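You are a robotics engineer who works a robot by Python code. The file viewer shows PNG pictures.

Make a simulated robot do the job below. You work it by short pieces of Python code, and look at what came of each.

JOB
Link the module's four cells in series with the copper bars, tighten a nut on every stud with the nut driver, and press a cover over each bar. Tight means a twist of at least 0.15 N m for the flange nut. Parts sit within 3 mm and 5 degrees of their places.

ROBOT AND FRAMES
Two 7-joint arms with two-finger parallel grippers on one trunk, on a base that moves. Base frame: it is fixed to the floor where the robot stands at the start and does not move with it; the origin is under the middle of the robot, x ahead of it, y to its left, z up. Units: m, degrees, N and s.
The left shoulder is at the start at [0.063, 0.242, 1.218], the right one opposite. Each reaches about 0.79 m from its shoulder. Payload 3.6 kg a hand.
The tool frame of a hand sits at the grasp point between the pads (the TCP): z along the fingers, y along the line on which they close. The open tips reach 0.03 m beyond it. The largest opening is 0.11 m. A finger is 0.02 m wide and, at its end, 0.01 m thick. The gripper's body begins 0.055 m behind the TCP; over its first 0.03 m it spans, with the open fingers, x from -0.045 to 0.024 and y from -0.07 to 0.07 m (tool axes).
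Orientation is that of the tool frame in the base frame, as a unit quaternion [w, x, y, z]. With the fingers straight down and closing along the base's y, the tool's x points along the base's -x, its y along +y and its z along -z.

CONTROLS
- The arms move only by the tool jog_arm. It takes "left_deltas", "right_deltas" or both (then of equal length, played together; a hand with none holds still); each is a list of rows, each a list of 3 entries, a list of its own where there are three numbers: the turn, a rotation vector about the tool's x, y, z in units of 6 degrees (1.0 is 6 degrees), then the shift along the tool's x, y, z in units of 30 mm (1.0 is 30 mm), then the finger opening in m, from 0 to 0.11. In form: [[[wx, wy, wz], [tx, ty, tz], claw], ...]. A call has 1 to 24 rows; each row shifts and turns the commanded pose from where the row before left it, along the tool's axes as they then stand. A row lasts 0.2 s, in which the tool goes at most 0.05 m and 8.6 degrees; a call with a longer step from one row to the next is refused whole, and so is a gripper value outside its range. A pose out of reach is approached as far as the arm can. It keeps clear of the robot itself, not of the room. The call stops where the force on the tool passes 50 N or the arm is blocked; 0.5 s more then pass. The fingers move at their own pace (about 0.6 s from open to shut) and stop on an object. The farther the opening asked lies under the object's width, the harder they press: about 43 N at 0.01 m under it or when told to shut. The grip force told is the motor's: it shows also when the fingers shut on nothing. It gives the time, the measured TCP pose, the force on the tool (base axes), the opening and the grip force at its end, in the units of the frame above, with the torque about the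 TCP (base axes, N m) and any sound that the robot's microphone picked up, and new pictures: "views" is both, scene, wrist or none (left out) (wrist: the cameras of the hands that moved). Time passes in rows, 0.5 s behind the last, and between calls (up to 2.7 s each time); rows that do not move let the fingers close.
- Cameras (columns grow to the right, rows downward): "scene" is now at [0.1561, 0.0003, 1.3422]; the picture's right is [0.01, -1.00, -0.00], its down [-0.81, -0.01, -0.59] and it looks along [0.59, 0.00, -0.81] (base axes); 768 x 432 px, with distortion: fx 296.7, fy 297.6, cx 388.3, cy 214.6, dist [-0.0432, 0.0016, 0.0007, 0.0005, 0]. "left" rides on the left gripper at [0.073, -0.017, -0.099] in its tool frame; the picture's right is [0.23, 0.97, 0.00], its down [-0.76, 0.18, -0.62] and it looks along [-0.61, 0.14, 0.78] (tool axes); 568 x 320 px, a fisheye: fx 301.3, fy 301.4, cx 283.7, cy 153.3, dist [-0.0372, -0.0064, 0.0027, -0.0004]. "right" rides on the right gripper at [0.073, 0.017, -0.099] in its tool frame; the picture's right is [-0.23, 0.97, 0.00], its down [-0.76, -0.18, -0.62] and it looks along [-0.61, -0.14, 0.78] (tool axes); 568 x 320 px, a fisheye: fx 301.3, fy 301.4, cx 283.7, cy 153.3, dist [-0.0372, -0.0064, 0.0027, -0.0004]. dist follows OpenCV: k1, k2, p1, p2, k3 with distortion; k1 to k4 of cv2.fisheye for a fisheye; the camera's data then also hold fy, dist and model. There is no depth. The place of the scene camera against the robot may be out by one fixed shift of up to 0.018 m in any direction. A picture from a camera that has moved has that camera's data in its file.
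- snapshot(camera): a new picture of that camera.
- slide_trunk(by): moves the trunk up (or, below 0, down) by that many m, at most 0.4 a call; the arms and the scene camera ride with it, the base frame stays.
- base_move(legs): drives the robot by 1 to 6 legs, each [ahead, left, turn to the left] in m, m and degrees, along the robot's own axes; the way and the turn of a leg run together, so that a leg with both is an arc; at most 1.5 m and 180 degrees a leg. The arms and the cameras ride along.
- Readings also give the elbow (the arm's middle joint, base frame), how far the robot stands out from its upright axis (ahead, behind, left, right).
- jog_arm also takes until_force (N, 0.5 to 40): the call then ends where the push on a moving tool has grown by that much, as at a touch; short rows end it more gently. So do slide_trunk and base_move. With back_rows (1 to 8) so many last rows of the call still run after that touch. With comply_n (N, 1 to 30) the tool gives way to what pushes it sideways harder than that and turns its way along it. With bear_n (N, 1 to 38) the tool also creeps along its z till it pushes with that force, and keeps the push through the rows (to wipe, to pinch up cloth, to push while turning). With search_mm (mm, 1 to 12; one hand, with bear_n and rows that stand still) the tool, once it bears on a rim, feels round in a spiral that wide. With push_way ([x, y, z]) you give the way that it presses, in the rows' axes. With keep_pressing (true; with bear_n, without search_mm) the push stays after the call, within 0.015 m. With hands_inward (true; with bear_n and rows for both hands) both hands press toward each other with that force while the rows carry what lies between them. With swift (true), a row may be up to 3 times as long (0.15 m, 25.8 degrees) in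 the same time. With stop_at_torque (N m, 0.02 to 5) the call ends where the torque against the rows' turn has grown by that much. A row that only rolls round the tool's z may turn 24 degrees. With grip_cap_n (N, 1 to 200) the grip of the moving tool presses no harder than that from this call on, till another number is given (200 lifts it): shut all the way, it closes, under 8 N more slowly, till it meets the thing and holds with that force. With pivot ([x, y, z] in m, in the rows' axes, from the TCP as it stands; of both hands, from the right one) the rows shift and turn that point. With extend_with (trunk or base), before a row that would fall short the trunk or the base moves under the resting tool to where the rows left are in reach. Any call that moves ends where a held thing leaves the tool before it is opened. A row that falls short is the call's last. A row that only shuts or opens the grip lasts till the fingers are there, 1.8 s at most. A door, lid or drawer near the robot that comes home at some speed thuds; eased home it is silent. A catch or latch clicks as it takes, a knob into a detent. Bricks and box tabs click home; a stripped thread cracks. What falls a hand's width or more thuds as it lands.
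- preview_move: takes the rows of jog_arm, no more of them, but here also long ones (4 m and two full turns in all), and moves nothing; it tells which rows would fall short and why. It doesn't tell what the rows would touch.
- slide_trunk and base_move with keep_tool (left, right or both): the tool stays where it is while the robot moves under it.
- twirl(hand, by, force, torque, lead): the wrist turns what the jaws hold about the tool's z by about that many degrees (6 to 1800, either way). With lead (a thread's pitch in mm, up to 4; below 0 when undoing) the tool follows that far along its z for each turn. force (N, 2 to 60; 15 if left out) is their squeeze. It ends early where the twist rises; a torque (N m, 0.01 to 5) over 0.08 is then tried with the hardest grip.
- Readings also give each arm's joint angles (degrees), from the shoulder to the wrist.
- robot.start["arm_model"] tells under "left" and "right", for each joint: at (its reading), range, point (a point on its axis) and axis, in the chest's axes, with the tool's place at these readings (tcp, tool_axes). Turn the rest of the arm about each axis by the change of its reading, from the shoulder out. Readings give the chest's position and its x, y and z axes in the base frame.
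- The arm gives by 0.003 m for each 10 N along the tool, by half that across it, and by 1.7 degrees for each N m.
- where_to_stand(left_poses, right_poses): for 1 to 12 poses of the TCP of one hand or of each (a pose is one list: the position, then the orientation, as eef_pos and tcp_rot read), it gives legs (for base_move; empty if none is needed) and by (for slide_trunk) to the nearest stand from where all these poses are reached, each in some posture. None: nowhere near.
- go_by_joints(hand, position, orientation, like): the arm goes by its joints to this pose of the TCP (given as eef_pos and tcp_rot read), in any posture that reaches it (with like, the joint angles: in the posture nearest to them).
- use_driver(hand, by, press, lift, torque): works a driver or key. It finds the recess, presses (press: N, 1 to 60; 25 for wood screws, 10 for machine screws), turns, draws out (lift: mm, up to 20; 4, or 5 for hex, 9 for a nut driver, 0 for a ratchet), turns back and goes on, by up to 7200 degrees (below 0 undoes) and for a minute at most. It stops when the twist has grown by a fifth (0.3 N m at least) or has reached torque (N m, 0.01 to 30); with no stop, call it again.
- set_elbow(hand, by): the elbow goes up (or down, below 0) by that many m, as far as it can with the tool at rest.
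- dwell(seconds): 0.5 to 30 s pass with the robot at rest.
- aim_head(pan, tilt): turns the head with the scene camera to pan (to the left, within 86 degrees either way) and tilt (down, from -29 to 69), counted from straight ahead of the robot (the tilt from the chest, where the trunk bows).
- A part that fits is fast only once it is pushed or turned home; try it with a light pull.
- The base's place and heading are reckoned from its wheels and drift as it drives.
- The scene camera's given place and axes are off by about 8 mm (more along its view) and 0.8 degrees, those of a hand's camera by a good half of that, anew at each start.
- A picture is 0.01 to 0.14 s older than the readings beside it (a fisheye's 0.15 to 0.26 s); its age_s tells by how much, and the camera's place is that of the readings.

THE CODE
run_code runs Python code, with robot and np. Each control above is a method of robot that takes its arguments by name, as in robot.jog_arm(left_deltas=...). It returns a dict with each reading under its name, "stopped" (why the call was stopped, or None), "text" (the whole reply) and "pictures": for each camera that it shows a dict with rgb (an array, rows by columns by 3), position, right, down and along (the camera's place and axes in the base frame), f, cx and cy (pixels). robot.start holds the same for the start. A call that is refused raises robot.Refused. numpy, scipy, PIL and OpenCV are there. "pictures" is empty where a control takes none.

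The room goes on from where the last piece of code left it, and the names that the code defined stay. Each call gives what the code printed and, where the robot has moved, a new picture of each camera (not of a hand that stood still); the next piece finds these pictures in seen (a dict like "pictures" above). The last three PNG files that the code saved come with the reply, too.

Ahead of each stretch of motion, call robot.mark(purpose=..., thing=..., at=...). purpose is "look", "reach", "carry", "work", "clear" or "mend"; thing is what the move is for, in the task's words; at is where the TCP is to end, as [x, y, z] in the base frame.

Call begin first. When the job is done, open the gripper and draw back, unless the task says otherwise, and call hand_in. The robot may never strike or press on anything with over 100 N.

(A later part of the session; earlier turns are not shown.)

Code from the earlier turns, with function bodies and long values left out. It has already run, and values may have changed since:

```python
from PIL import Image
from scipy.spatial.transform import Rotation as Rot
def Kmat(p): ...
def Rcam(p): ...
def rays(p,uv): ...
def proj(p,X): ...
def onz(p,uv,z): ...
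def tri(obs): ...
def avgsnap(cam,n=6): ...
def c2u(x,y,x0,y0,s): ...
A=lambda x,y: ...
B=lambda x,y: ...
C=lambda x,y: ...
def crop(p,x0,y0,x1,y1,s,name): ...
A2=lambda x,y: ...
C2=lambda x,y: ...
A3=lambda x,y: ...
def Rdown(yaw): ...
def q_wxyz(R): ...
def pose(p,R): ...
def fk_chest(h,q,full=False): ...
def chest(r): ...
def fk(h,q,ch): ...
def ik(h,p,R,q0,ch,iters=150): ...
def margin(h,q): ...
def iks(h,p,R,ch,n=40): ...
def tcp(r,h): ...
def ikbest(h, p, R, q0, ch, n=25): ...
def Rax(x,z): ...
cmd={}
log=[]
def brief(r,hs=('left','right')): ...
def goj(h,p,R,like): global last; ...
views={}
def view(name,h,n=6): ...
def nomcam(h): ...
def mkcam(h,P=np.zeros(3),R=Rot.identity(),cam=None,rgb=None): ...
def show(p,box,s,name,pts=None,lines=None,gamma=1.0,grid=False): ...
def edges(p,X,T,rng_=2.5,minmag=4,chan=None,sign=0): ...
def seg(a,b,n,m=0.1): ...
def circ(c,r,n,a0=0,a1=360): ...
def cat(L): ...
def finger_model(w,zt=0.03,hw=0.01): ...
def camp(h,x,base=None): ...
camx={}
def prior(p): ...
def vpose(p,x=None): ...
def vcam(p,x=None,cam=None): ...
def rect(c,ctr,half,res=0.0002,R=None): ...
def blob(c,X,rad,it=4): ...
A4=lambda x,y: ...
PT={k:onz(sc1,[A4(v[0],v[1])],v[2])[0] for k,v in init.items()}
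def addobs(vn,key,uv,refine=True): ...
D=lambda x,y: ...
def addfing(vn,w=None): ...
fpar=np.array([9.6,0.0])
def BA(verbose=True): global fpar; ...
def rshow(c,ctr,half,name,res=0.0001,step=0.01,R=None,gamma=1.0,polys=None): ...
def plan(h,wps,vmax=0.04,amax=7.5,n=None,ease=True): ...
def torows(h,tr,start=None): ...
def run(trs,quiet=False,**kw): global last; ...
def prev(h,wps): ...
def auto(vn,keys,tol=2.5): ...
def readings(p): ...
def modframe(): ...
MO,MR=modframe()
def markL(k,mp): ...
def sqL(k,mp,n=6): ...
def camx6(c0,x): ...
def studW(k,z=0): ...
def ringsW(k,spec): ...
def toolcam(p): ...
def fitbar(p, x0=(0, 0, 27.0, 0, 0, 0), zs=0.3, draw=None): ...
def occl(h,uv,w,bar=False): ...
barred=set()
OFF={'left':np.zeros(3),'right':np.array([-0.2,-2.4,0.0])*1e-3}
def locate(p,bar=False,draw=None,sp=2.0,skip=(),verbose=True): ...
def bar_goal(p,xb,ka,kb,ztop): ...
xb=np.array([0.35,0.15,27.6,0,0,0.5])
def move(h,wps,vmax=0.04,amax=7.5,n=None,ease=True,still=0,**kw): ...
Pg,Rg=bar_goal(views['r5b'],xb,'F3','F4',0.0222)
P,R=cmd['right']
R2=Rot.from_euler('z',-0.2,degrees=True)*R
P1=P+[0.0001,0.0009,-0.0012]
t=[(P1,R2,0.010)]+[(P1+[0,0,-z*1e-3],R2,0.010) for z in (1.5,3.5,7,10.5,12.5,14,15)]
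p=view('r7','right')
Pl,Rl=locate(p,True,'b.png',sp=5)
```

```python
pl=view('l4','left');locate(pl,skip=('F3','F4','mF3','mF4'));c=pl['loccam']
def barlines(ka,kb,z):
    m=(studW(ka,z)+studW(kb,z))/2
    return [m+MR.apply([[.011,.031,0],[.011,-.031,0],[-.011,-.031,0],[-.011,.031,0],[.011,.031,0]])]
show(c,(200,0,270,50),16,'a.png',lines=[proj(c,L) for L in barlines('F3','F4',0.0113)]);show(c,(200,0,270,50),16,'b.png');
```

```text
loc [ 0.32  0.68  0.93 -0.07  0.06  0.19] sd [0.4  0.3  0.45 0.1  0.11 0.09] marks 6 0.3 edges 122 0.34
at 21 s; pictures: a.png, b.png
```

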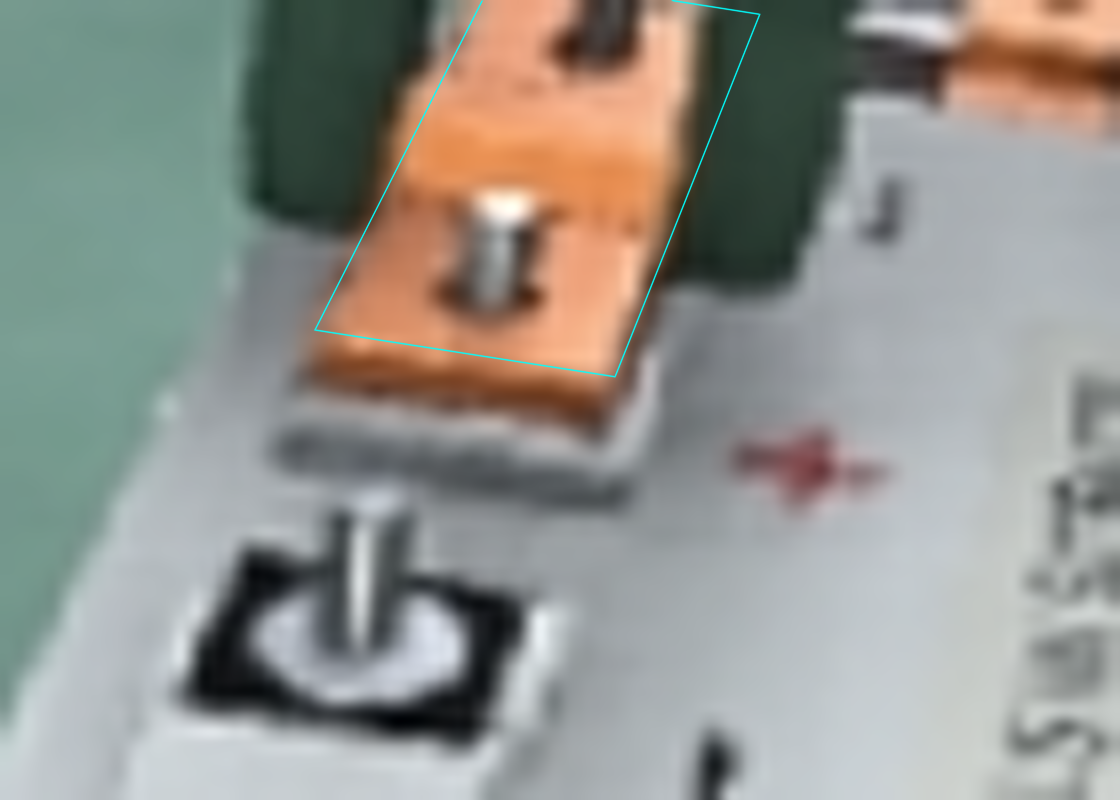

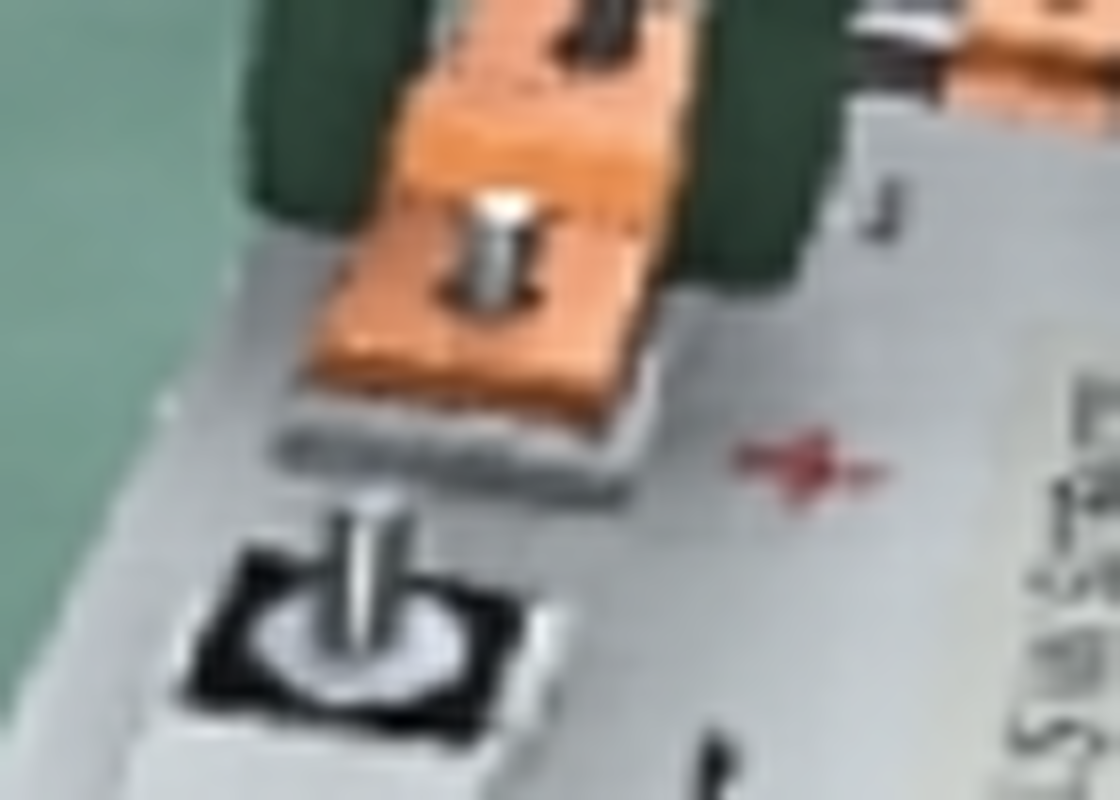

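```python
def resync(h,p,offz=0.0007):
    P,R=cmd[h];cmd[h]=(np.r_[P[:2],p['loc'][0][2]-offz],R);OFF[h]=np.r_[OFF[h][:2],offz]
resync('right',views['r7']);barred|={'F3','F4'}
P,R=cmd['right']
m1=(PT['b1L']+PT['b1R'])/2;d=PT['b1R']-PT['b1L'];y1=90+np.degrees(np.arctan2(d[0],-d[1]));print(m1,y1)
robot.mark(purpose="clear",thing="copper bar",at=list(P+[0,0,0.03]))
run({'right':[(P,R,0.030)]},quiet=True)
robot.mark(purpose="reach",thing="copper bar",at=[m1[0],m1[1],0.8684])
move('right',[(P+[0,0,0.03],R),([0.632,-0.27,1.005],Rdown(y1)),([0.62,-0.385,0.93],None),([m1[0],m1[1],0.882],None,0.029)],still=1)
p=view('r8','right');show(p,(84,0,504,230),3.5,'a.png');
auto('r8',['b1L','b1R','b2L','b2R'],6);BA(False);print({k:PT[k] for k in ['b1L','b1R','b2L','b2R']})
```

```text
[ 0.6171 -0.399   0.8407] 90.56421236788431
t 24.6 stopped None
right [ 0.616  -0.3989  0.879 ] | meas-cmd [-1.1  0.1 -3. ] mm [-0.  -0.   0.2] deg F [0.4, -0.6, -0.1] M [0.01, -0.03, 0.02] w 0.0303 gf 0.1 q [40.2, 52.9, -46.3, 110.7, 98.4, -116.5, -8.0]
   right joints allow a turn about the tool's z of : [180.0, -170.0]
camL [-1.17  2.42 -0.58  0.76  0.    0.21] [0.45 0.41 0.7  0.11 0.13 0.13]
camR [-4.19 -3.24  6.25  0.03 -0.3   0.01] [0.42 0.38 0.67 0.12 0.14 0.11] fing [9.64 0.89]
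l1 rms 0.05 [-0.22  0.02 -0.15  0.05  0.08  0.17] []
l_0 rms 0.09 [-0.22  0.85  0.84  0.06 -0.01 -0.07] []
r1 rms 0.08 [-0.07 -0.22  0.15  0.05  0.01 -0.14] []
r2 rms 0.06 [ 0.04  0.64 -0.08  0.03 -0.1   0.14] []
r3 rms 0.05 [ 0.69  0.75  0.82 -0.03 -0.    0.09] []
r4 rms 0.08 [ 0.55 -1.48 -0.31 -0.05 -0.06 -0.25] []
r8 rms 0.10 [-1.1  -0.59 -0.49 -0.02  0.02  0.02] []
r_0 rms 0.11 [ 0.06  0.51  0.87  0.08 -0.02  0.08] []
s1 rms 0.08 [ 5.89 -0.49 -4.41 -0.26  0.51 -0.32] []
fr1 rms 0.35  
fl1 rms 0.35  
fl_0 rms 0.54  
{'b1L': array([ 0.6172, -0.3778,  0.8411]), 'b1R': array([ 0.6175, -0.4196,  0.841 ]), 'b2L': array([ 0.5768, -0.376 ,  0.8408]), 'b2R': array([ 0.5655, -0.4167,  0.8411])}
at 25 s; pictures: scene, right, a.png
```

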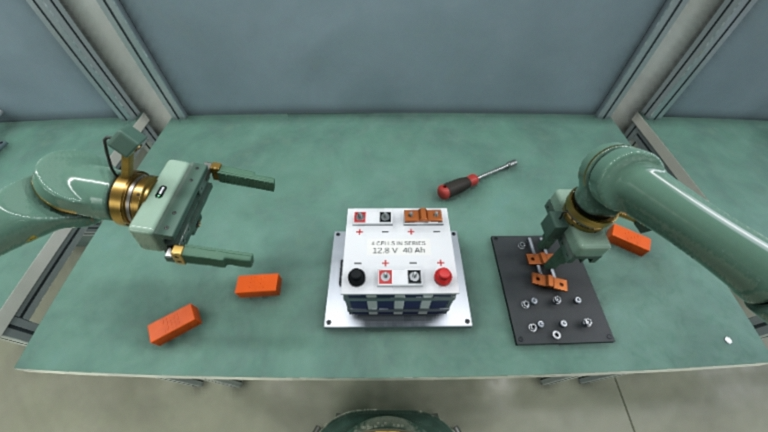

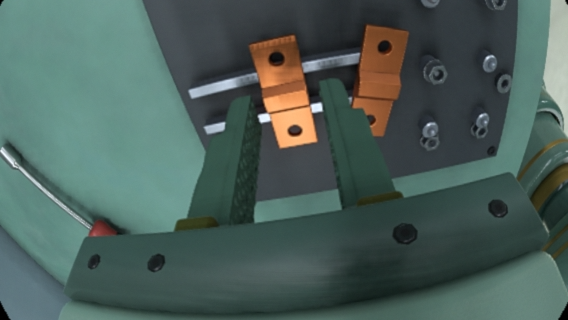

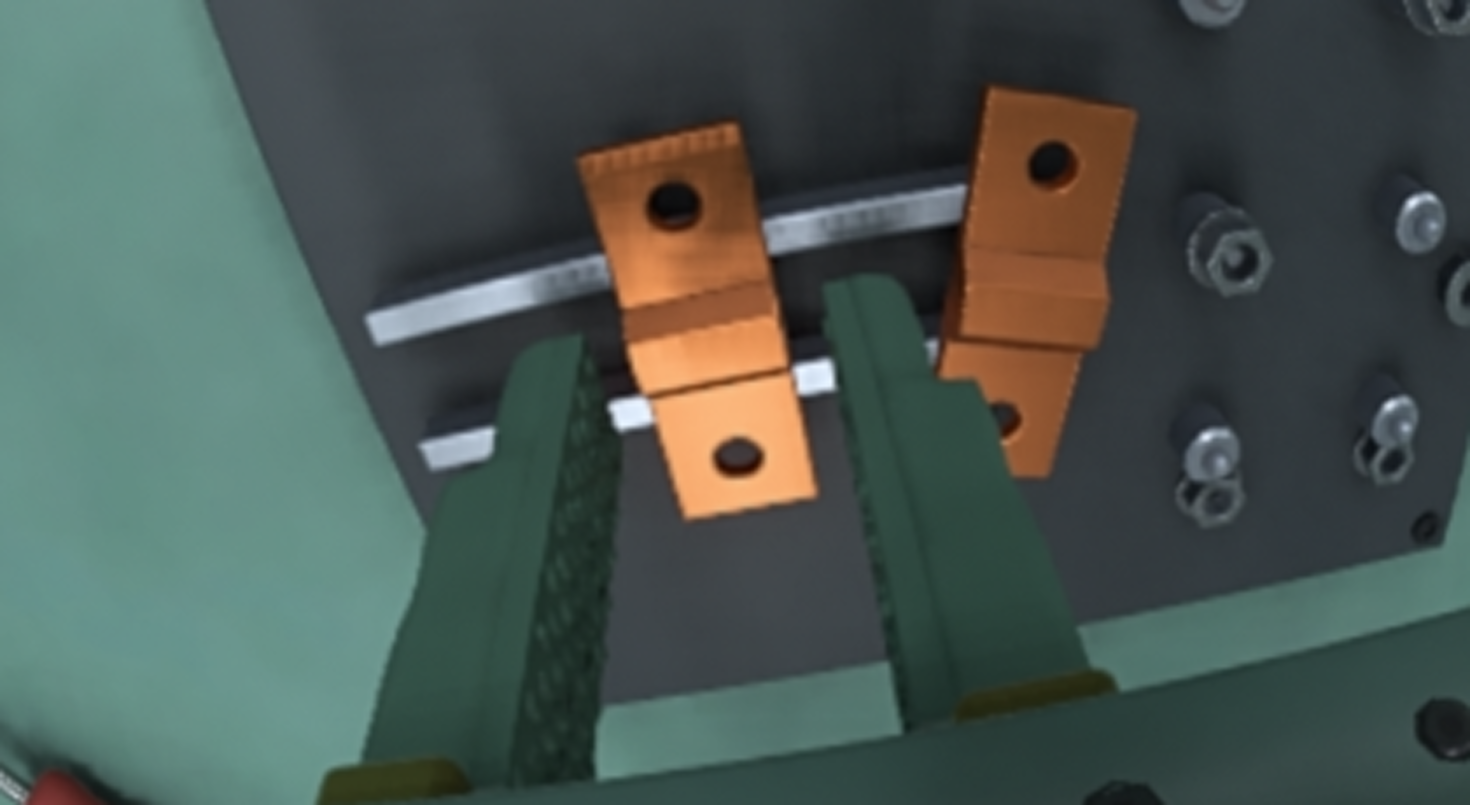

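```python
def prior(p):
    if 'P0' in p: return p['P0']
    if p['hand']=='scene': return (p['position'],Rot.from_matrix(Rcam(p)),12,1.0)
    return (p['cmd'][0],p['cmd'][1],1.1,0.2)
import io,contextlib
def quiet(f,*a,**k):
    with contextlib.redirect_stdout(io.StringIO()): return f(*a,**k)
quiet(BA,False);print(camx,fpar,views['r8']['x'])
def rel_bar(vn,ka,kb):
    p=views[vn];Pv,Rv=vpose(p);m=(PT[ka]+PT[kb])/2;d=Rv.inv().apply(PT[kb]-PT[ka]);d*=np.sign(d[0])
    return Rv.inv().apply(m-Pv),np.degrees(np.arctan2(d[1],d[0]))
rel,dy=rel_bar('r8','b1L','b1R');print(rel*1e3,dy)
print(fitbar(views['r8'],(rel[0]*1e3,rel[1]*1e3,rel[2]*1e3,0,0,dy),zs=3))
P,R=cmd['right'];R2=R*Rot.from_euler('z',dy-0.4,degrees=True)
G=P+R.apply(rel-[0,0,0.0283]);print(G,G-P)
```

```text
{'right': array([-4.4351, -3.3252,  6.6562,  0.0365, -0.2928, -0.0086]), 'left': array([-1.4807,  2.4736, -0.1878,  0.7549,  0.0454,  0.2184])} [9.6108 0.5181] [-1.3368 -1.0906 -0.7311 -0.0039  0.0024  0.0113]
[-1.0054 -1.4253 40.5833] 0.16447846512752662
bar [-0.97 -1.35 40.99 -0.02  0.    0.34  3.52 31.06 10.85] n 75 rms 0.2
[-0.9691 -1.3469 40.9872 -0.0206  0.0001  0.3437  3.5242 31.0648 10.8482]
[ 0.6185 -0.398   0.8697] [ 0.0014  0.001  -0.0123]
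at 25 s; pictures: none, as the robot has not moved
```

```python
t=plan('right',[(G,R2,0.029)],n=3)
r=run({'right':t+[(G,R2,0.029),(G,R2,0.010)]})
p=view('g2','right',4);xb2=fitbar(p,(0,0,28.3,0,0,0.4),zs=1,draw='a.png')
assert 0.018<r['right_grip_width']<0.024 and abs(r['right_wrist_force'][2])<6
xb=np.array([xb2[0]-0.1,xb2[1],xb2[2],0,0,xb2[5]])
def bar_hover(ka,kb,ztop,xb,off,yawoff=0.1):
    ctr=(studW(ka,ztop)+studW(kb,ztop))/2
    R=Rdown(90+MR.as_rotvec(degrees=True)[2]+xb[5]-yawoff)
    return ctr-R.apply(xb[:3]*1e-3)-off,R
Ph,Rh=bar_hover('F1','F2',0.026,xb,np.array([0.6,-1.2,0.7])*1e-3);print(Ph)
robot.mark(purpose="carry",thing="copper bar",at=list(Ph-[0,0,0.015]))
r=move('right',[(G+[0,0,0.03],R2),([0.622,-0.36,0.97],None),([0.635,-0.24,1.015],Rh),(Ph+[0,-0.015,0.018],None),(Ph,None)],still=2)
p=view('r9','right');locate(p,True,'b.png');bar_goal(p,xb,'F1','F2',0.0225);fitbar(p,(0,0,28.3,0,0,0.4),zs=1);
```

```text
t 26.0 stopped None
right [ 0.6186 -0.3968  0.8676] | meas-cmd [ 0.1  1.2 -2.1] mm [-0.1  0.1 -0.1] deg F [-0.3, 0.1, -0.1] M [0.02, -0.01, -0.01] w 0.0211 gf 42.8 q [39.2, 51.7, -46.4, 108.9, 96.1, -115.1, -9.7]
   left_mean force : [-0.19, -0.1, -0.2]
   right_mean force : [0.07, 0.14, 0.08]
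   right joints allow a turn about the tool's z of : [180.0, -160.0]
bar [ 0.84 -0.12 27.82  0.05 -0.4   0.21  3.41 30.98 10.85] n 75 rms 0.32
[ 0.6415 -0.0755  0.9879]
t 28.9 stopped None
right [ 0.6416 -0.075   0.9847] | meas-cmd [ 0.1  0.5 -3.2] mm [-0.1  0.1  0.1] deg F [0.2, -0.2, -0.9] M [0.0, -0.01, -0.03] w 0.0211 gf 43.2 q [75.1, 5.1, -71.7, 89.3, 116.1, -132.5, 35.6]
   left_mean force : [-0.12, -0.18, -0.15]
   right_mean force : [0.15, 0.51, -1.03]
   right joints allow a turn about the tool's z of : [190.0, -220.0]
loc [ 0.75 -1.01  1.75 -0.12 -0.18  0.09] sd [0.2  0.17 0.43 0.15 0.23 0.07] marks 3 0.16 edges 42 0.18
shift [-0.23 -0.13 -4.55] dyaw 0.01
bar [ 0.37 -0.05 28.34  0.26  0.35  0.44  3.58 31.36 10.75] n 75 rms 0.28
at 29 s; pictures: scene, right, a.png, b.png
```

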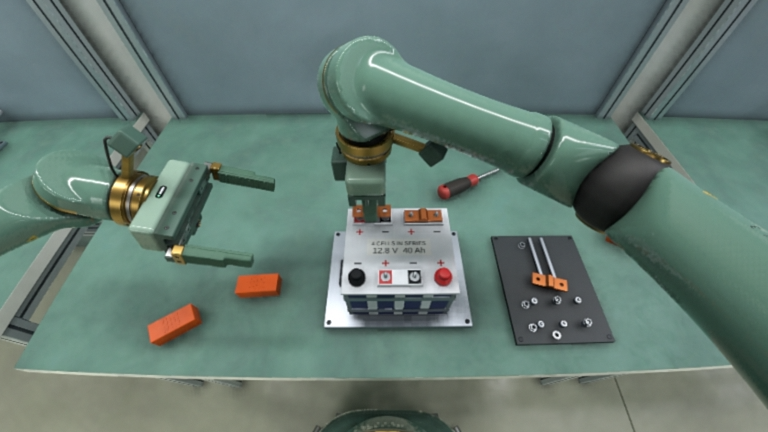

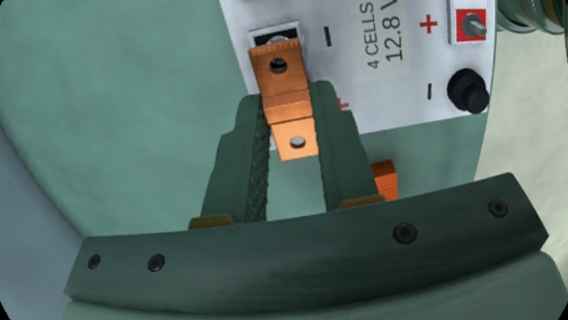

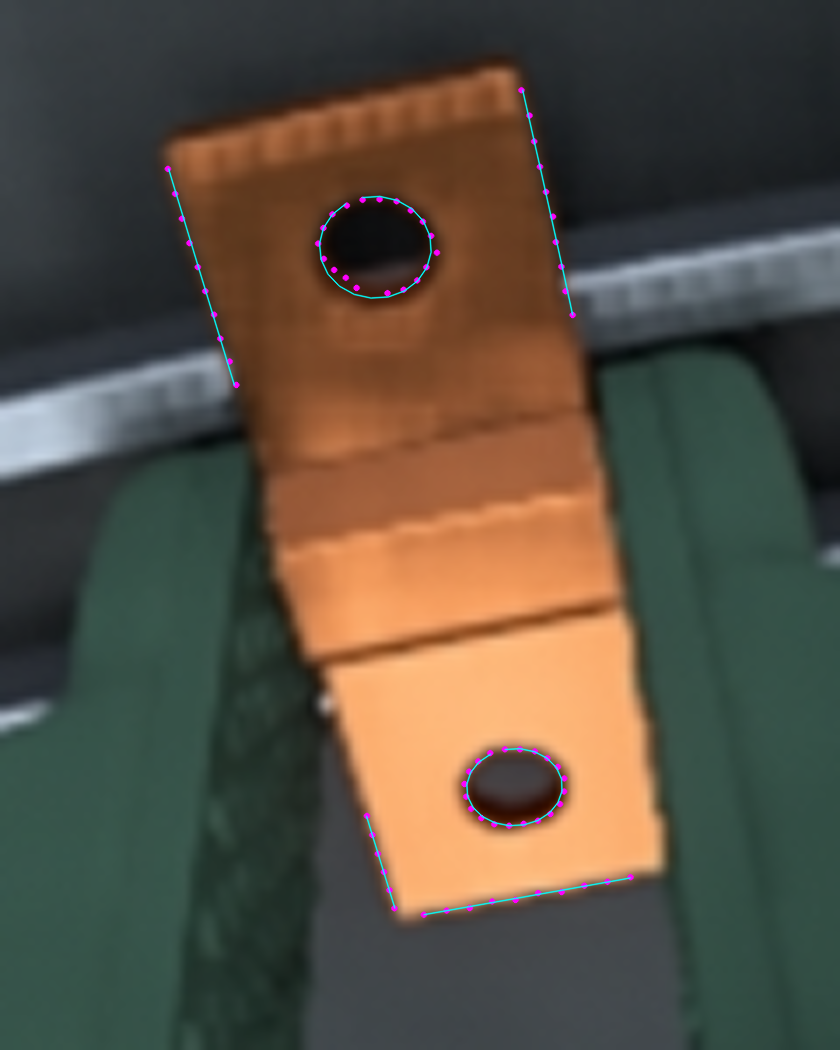

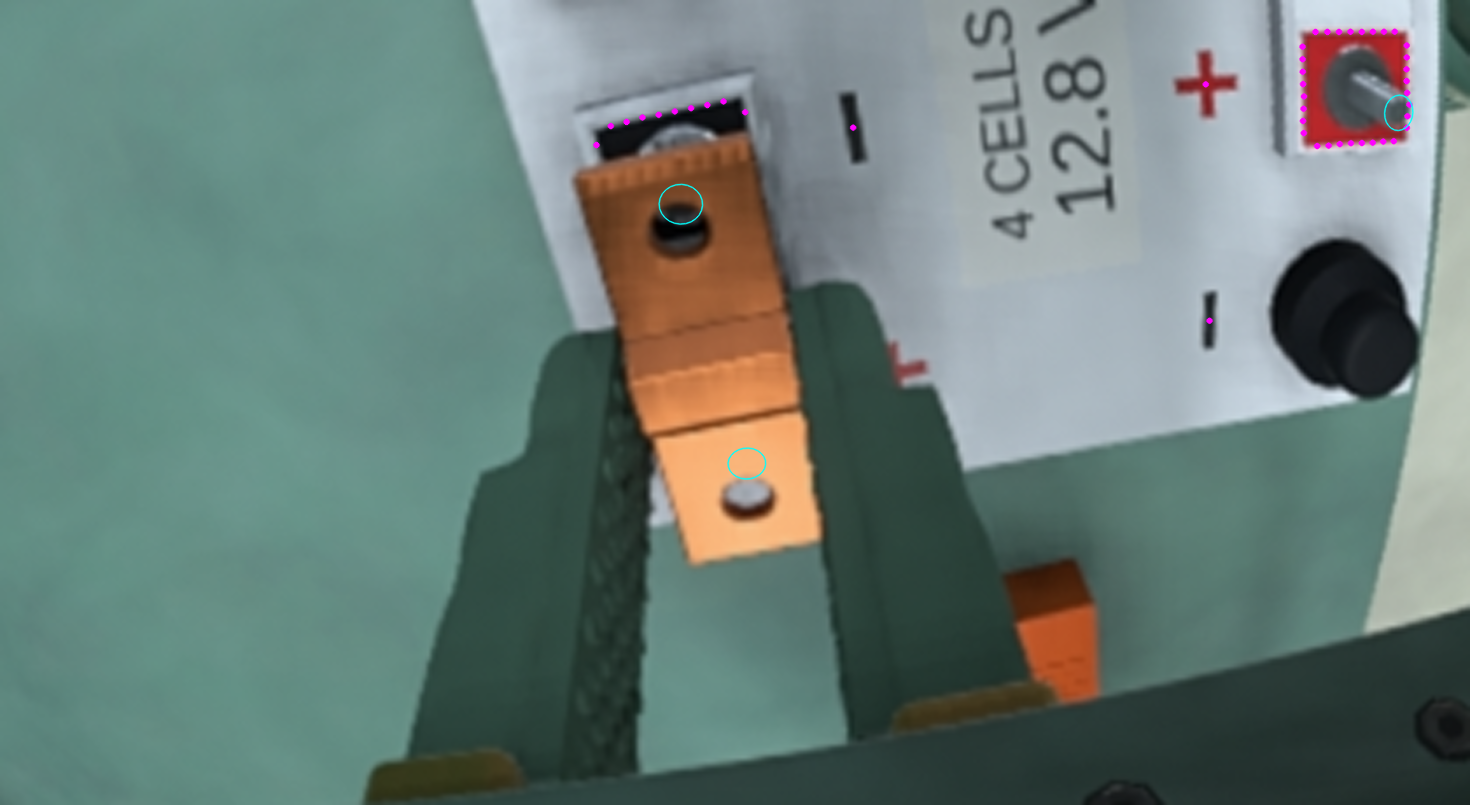

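```python
print(((readings(views['r9'])-views['r9']['cmd'][0])*1e3).round(1).tolist())
def seat_bar(p,xb,ka,kb,vn):
    Pg,Rg=bar_goal(p,xb,ka,kb,0.0222)
    t=[(Pg+[0,0,-z*1e-3],Rg,0.010) for z in (0,1.5,3.5,7,10,11.5,13,14.5)]
    r=run({'right':t},until_force=6)
    q=view(vn,'right',4);Pl,Rl=locate(q,True,'b.png',sp=5);print('bar top height',(Pl[2]-xb[2]*1e-3-MO[2])*1e3);bar_goal(q,xb,ka,kb,0.011)
    show(q,(234,30,334,180),7,'a.png');return q
xb=np.array([0.5,-0.1,28.1,0,0,0.3])
q=seat_bar(views['r9'],xb,'F1','F2','r10')
print(((readings(q)-q['loc'][0])*1e3).round(1).tolist())
```

```text
[[0.1, 0.5, -3.2], [-1.2, 1.6, -2.0], [-0.8, -0.3, -0.8]]
shift [-0.22 -0.37 -4.57] dyaw 0.09
t 31.1 stopped stopped in row 8 (right hand): the force on the tool changed by as much as was asked; the commanded pose now lies on the row's line, as far along as the tool got
right [ 0.6421 -0.0757  0.9717] | meas-cmd [0.8 0.2 2.8] mm [-0.2  0.2 -0. ] deg F [0.1, -0.8, 1.0] M [0.01, 0.02, 0.02] w 0.0211 gf 42.7 q [73.1, 5.0, -71.7, 88.5, 113.2, -131.4, 33.7]
   right joints allow a turn about the tool's z of : [150.0, -220.0]
   stopped in row 8 (right hand) : the force on the tool changed by as much as was asked; the commanded pose now lies on the row's line, as far along as the tool got
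loc [ 1.37 -0.83  5.11 -0.08 -0.17  0.03] sd [0.15 0.17 0.42 0.14 0.22 0.08] marks 3 0.16 edges 30 0.14
bar top height 11.060055716994977
shift [-0.62 -0.2  -0.06] dyaw 0.06
[[-0.6, 1.0, -2.3], [-0.0, 2.5, -2.5], [-0.8, 0.5, -1.6]]
at 31 s; pictures: scene, right, b.png, a.png
```

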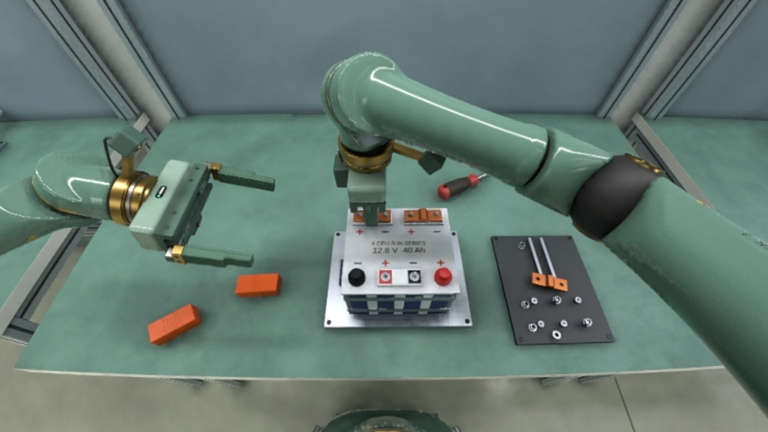

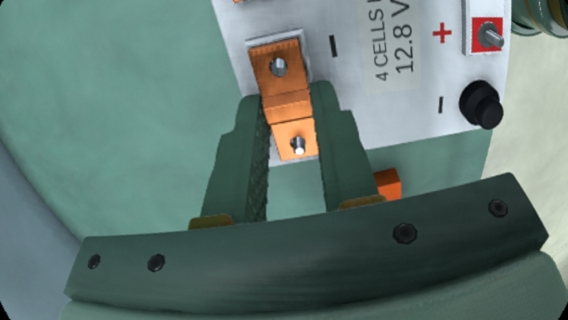

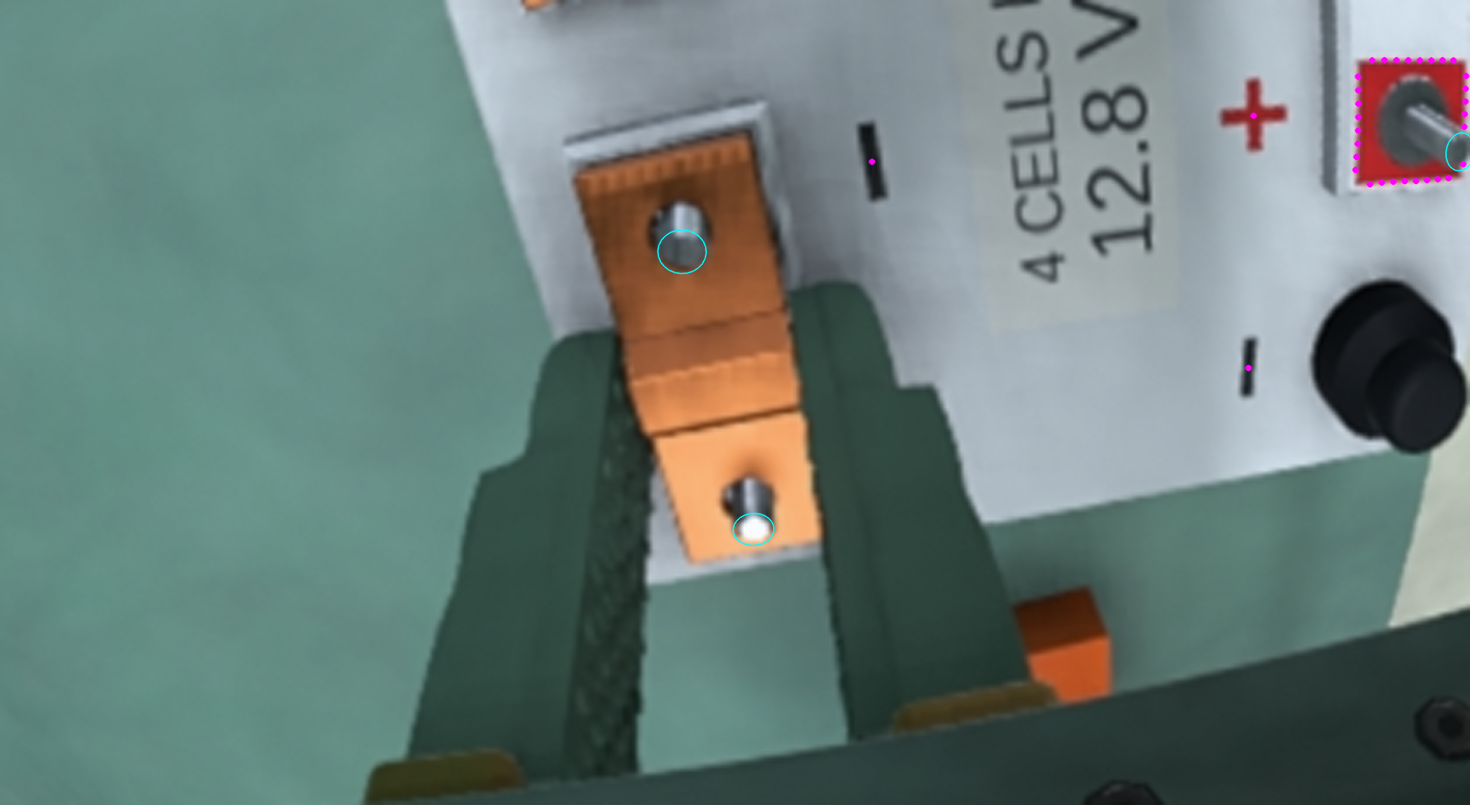

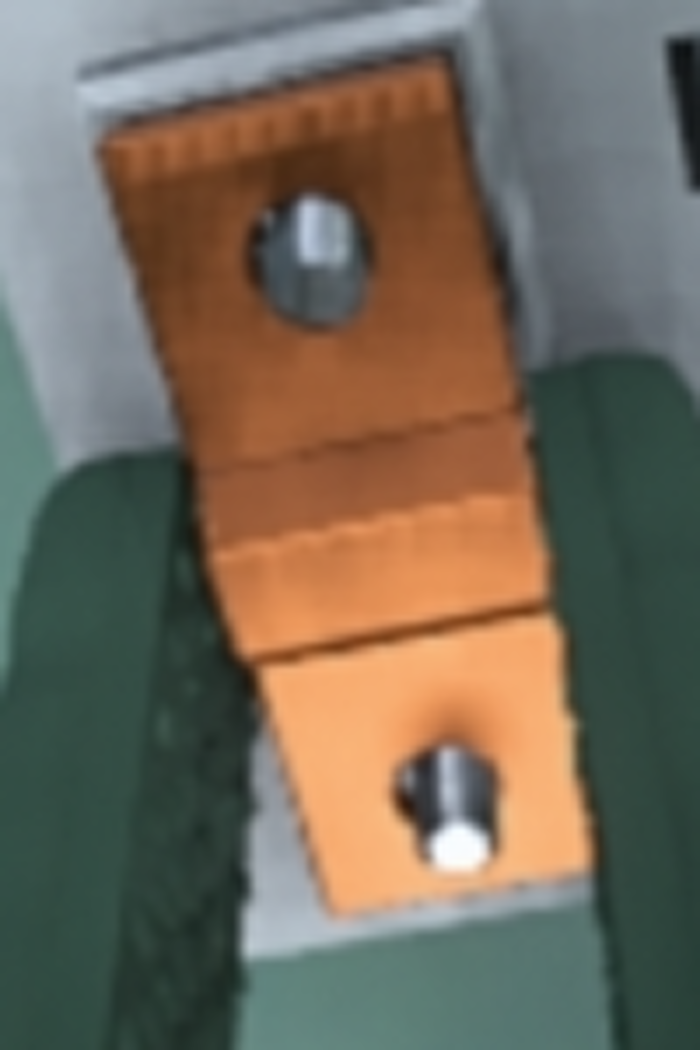

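```python
resync('right',views['r10'],0.0017);barred|={'F1','F2'}
ims=[rshow(vcam(views[v]),[0.535,-0.39,z],(0.04,0.06),None,res=0.00016) for v,z in [('r8',0.839),('r1',0.839),('r8',0.845),('r1',0.845)]]
Image.fromarray(np.vstack([np.hstack(ims[:2]),np.hstack(ims[2:])])).save('a.png')
show(views['r8'],(400,40,520,165),9,'b.png',gamma=0.7);show(views['r3'],(285,0,515,60),6,'c.png',gamma=0.8);
```

```text
at 31 s; pictures: a.png, b.png, c.png
```

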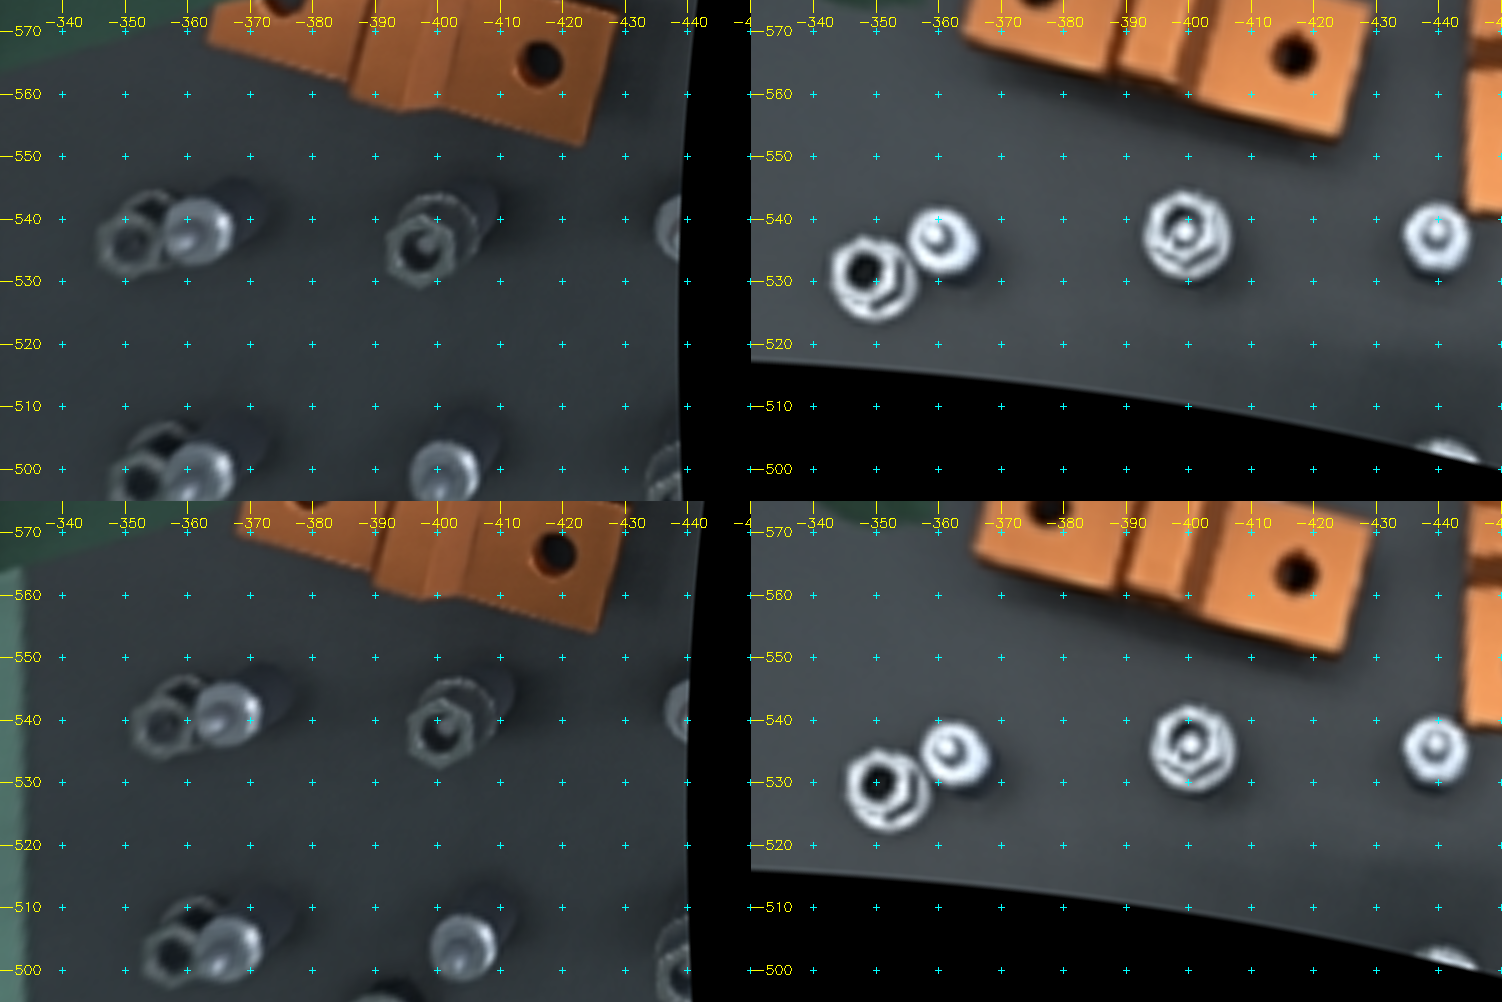

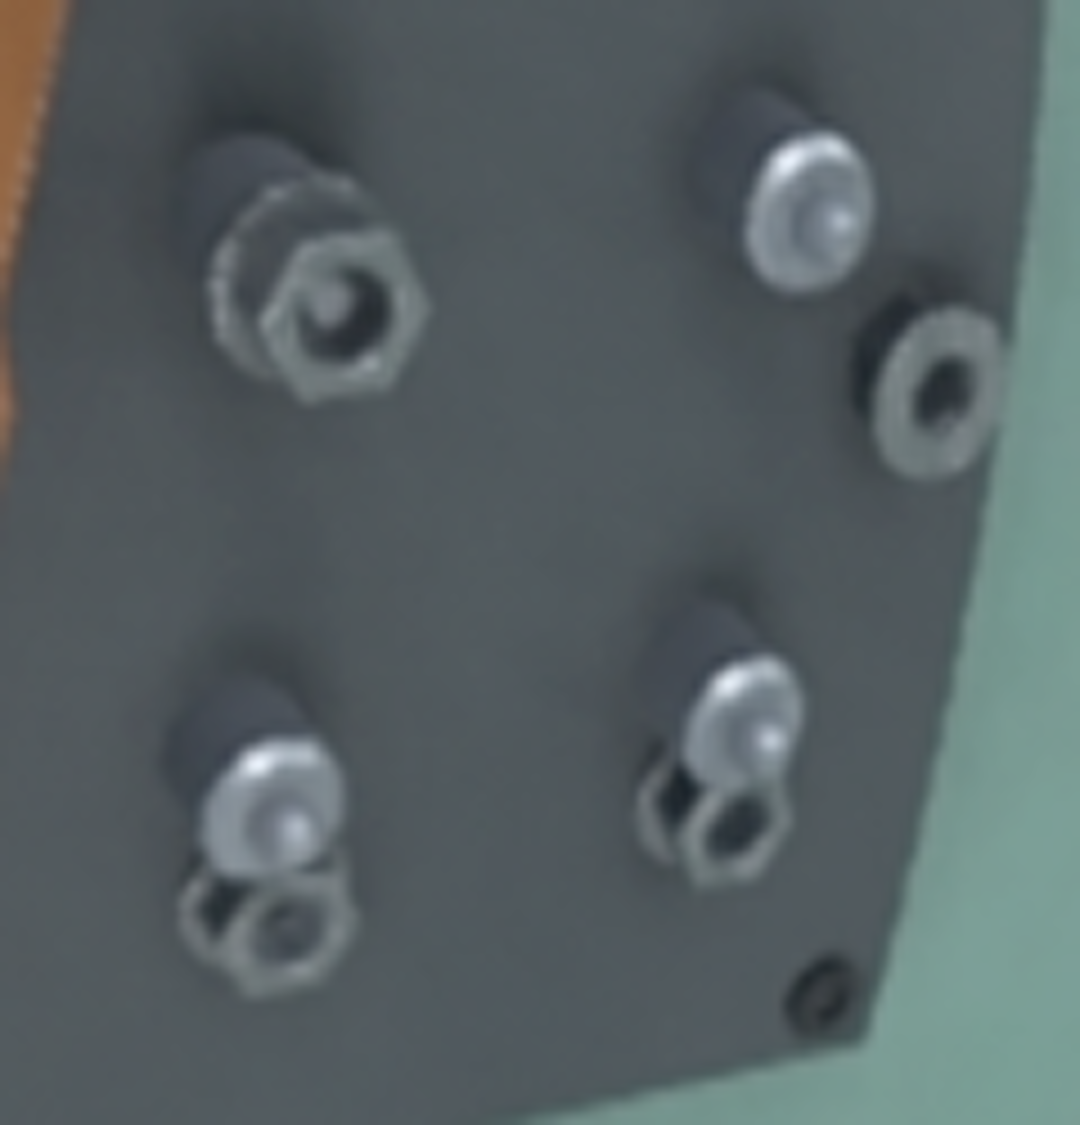

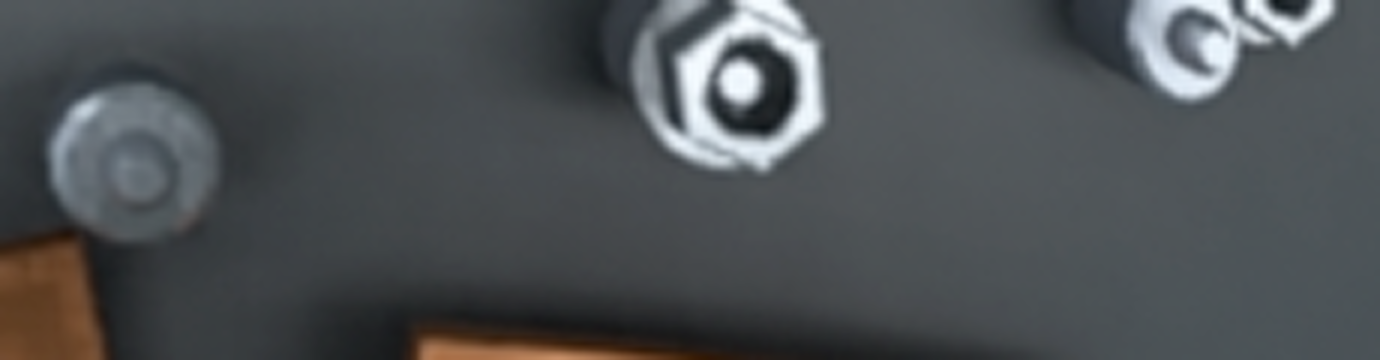

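```python
P,R=cmd['right']
m2=(PT['b2L']+PT['b2R'])/2;d=PT['b2R']-PT['b2L'];y2=90+np.degrees(np.arctan2(d[0],-d[1]));print(m2,y2)
robot.mark(purpose="clear",thing="copper bar",at=list(P+[0,0,0.03]))
run({'right':[(P,R,0.030)]},quiet=True)
robot.mark(purpose="reach",thing="copper bar",at=[m2[0],m2[1],0.8684])
move('right',[(P+[0,0,0.032],R),([0.61,-0.24,1.008],Rdown(83)),([0.578,-0.38,0.935],Rdown(y2)),([m2[0]+0.0015,m2[1]+0.0007,0.882],None,0.026)],still=2)
p=view('r11','right');show(p,(84,0,568,230),3,'a.png');
auto('r11',['b2L','b2R'],8);quiet(BA,False);print(p['x'])
rel,dy=rel_bar('r11','b2L','b2R');print(rel*1e3,dy)
xr=fitbar(p,(rel[0]*1e3,rel[1]*1e3,rel[2]*1e3,0,0,dy),zs=1)
```

```text
[ 0.571  -0.3967  0.8405] 74.50704200926312
t 34.8 stopped None
right [ 0.5722 -0.3964  0.8813] | meas-cmd [-0.3 -0.4 -0.7] mm [-0.2  0.1 -0. ] deg F [-0.5, 0.7, -0.3] M [-0.01, 0.0, -0.03] w 0.0268 gf 0.1 q [42.6, 61.3, -55.3, 120.5, 97.1, -108.3, 12.0]
   left_mean force : [-0.17, 0.54, 0.22]
   right_mean force : [-0.11, -0.25, -0.14]
   right joints allow a turn about the tool's z of : [160.0, -180.0]
[ 0.1045 -0.6494 -0.2217 -0.0125 -0.0035 -0.0176]
[ 0.4002  1.6297 41.1266] -0.02280242767060419
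bar [ 0.68  1.69 40.91 -0.18 -0.29 -0.15  3.37 30.89 10.78] n 76 rms 0.32
at 35 s; pictures: scene, right, a.png
```

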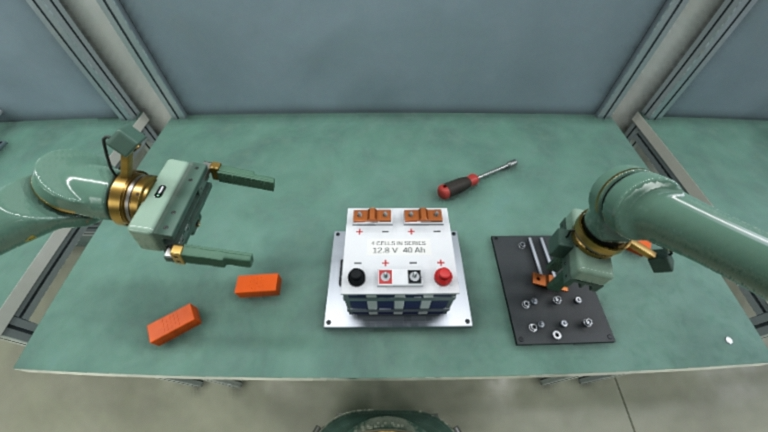

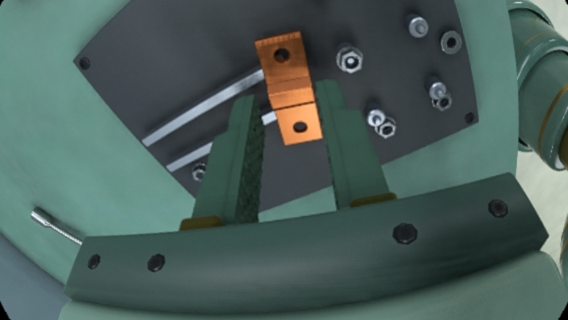

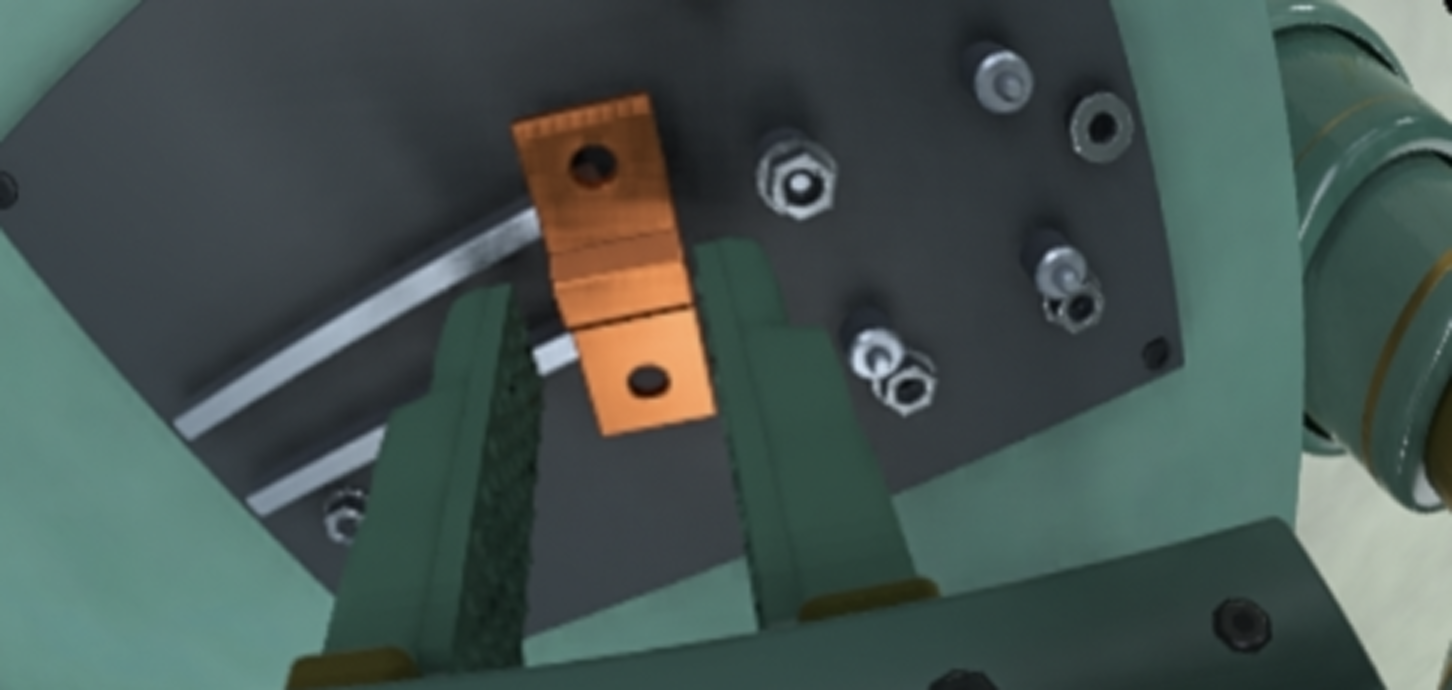

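```python
P,R=cmd['right'];R2=R*Rot.from_euler('z',-0.3,degrees=True)
G=P+R.apply(rel-[0,0.0003,0.0285])
G1=P+R.apply([rel[0],rel[1]-0.0003,0.004])
t=plan('right',[(G1,R2,0.026),(G,R2,0.026)],n=3)
r=run({'right':t+[(G,R2,0.026),(G,R2,0.010)]})
p=view('g3','right',4);xb2=fitbar(p,(0,0,28.3,0,0,0.4),zs=0.7,draw='a.png')
assert 0.018<r['right_grip_width']<0.024 and abs(r['right_wrist_force'][2])<6
xb=np.array([xb2[0]-0.15,xb2[1],xb2[2],0,0,xb2[5]])
Ph,Rh=bar_hover('N2','N3',0.026,xb,np.array([0.6,-1.1,1.7])*1e-3);print(Ph)
robot.mark(purpose="carry",thing="copper bar",at=list(Ph-[0,0,0.015]))
r=move('right',[(G+[0,0,0.03],R2),([0.565,-0.36,0.97],Rdown(80)),([0.545,-0.24,1.015],Rh),(Ph+[0,-0.015,0.02],None),(Ph,None)],still=2)
p=view('r12','right');locate(p,True,'b.png');bar_goal(p,xb,'N2','N3',0.0225);fitbar(p,(0,0,28.3,0,0,0.4),zs=0.7);
```

```text
t 36.3 stopped None
right [ 0.5703 -0.3967  0.8691] | meas-cmd [-0.8 -0.6 -0.3] mm [-0.2  0.3  0.2] deg F [-0.1, -0.6, 1.6] M [-0.04, 0.04, -0.01] w 0.021 gf 43.2 q [41.0, 60.5, -55.5, 119.5, 94.6, -106.7, 10.3]
   left_mean force : [0.06, -0.42, -0.15]
   right_mean force : [-0.36, 0.25, 0.29]
   right joints allow a turn about the tool's z of : [160.0, -180.0]
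bar [ 0.89  0.16 28.55 -0.09 -0.33  0.06  3.41 30.99 10.83] n 76 rms 0.43
[ 0.5362 -0.1186  0.9877]
t 39.0 stopped None
right [ 0.5377 -0.1178  0.9865] | meas-cmd [ 1.5  0.8 -1.2] mm [ 0.2  0.  -0.3] deg F [-0.4, 1.2, -0.6] M [-0.01, 0.02, -0.01] w 0.021 gf 42.8 q [76.4, 15.9, -79.2, 118.2, 121.5, -129.5, 55.2]
   left_mean force : [0.54, 0.34, 0.03]
   right_mean force : [1.06, 0.58, -0.74]
   right joints allow a turn about the tool's z of : [130.0, -240.0]
loc [ 0.65 -0.76  2.23  0.07  0.07 -0.2 ] sd [0.18 0.18 0.41 0.16 0.2  0.07] marks 2 0.11 edges 11 0.09
shift [-0.01 -0.38 -4.03] dyaw 0.3
bar [ 0.01 -0.02 29.45 -0.17 -0.16  0.16  3.63 31.17 10.77] n 76 rms 0.2
at 39 s; pictures: scene, right, a.png, b.png
```

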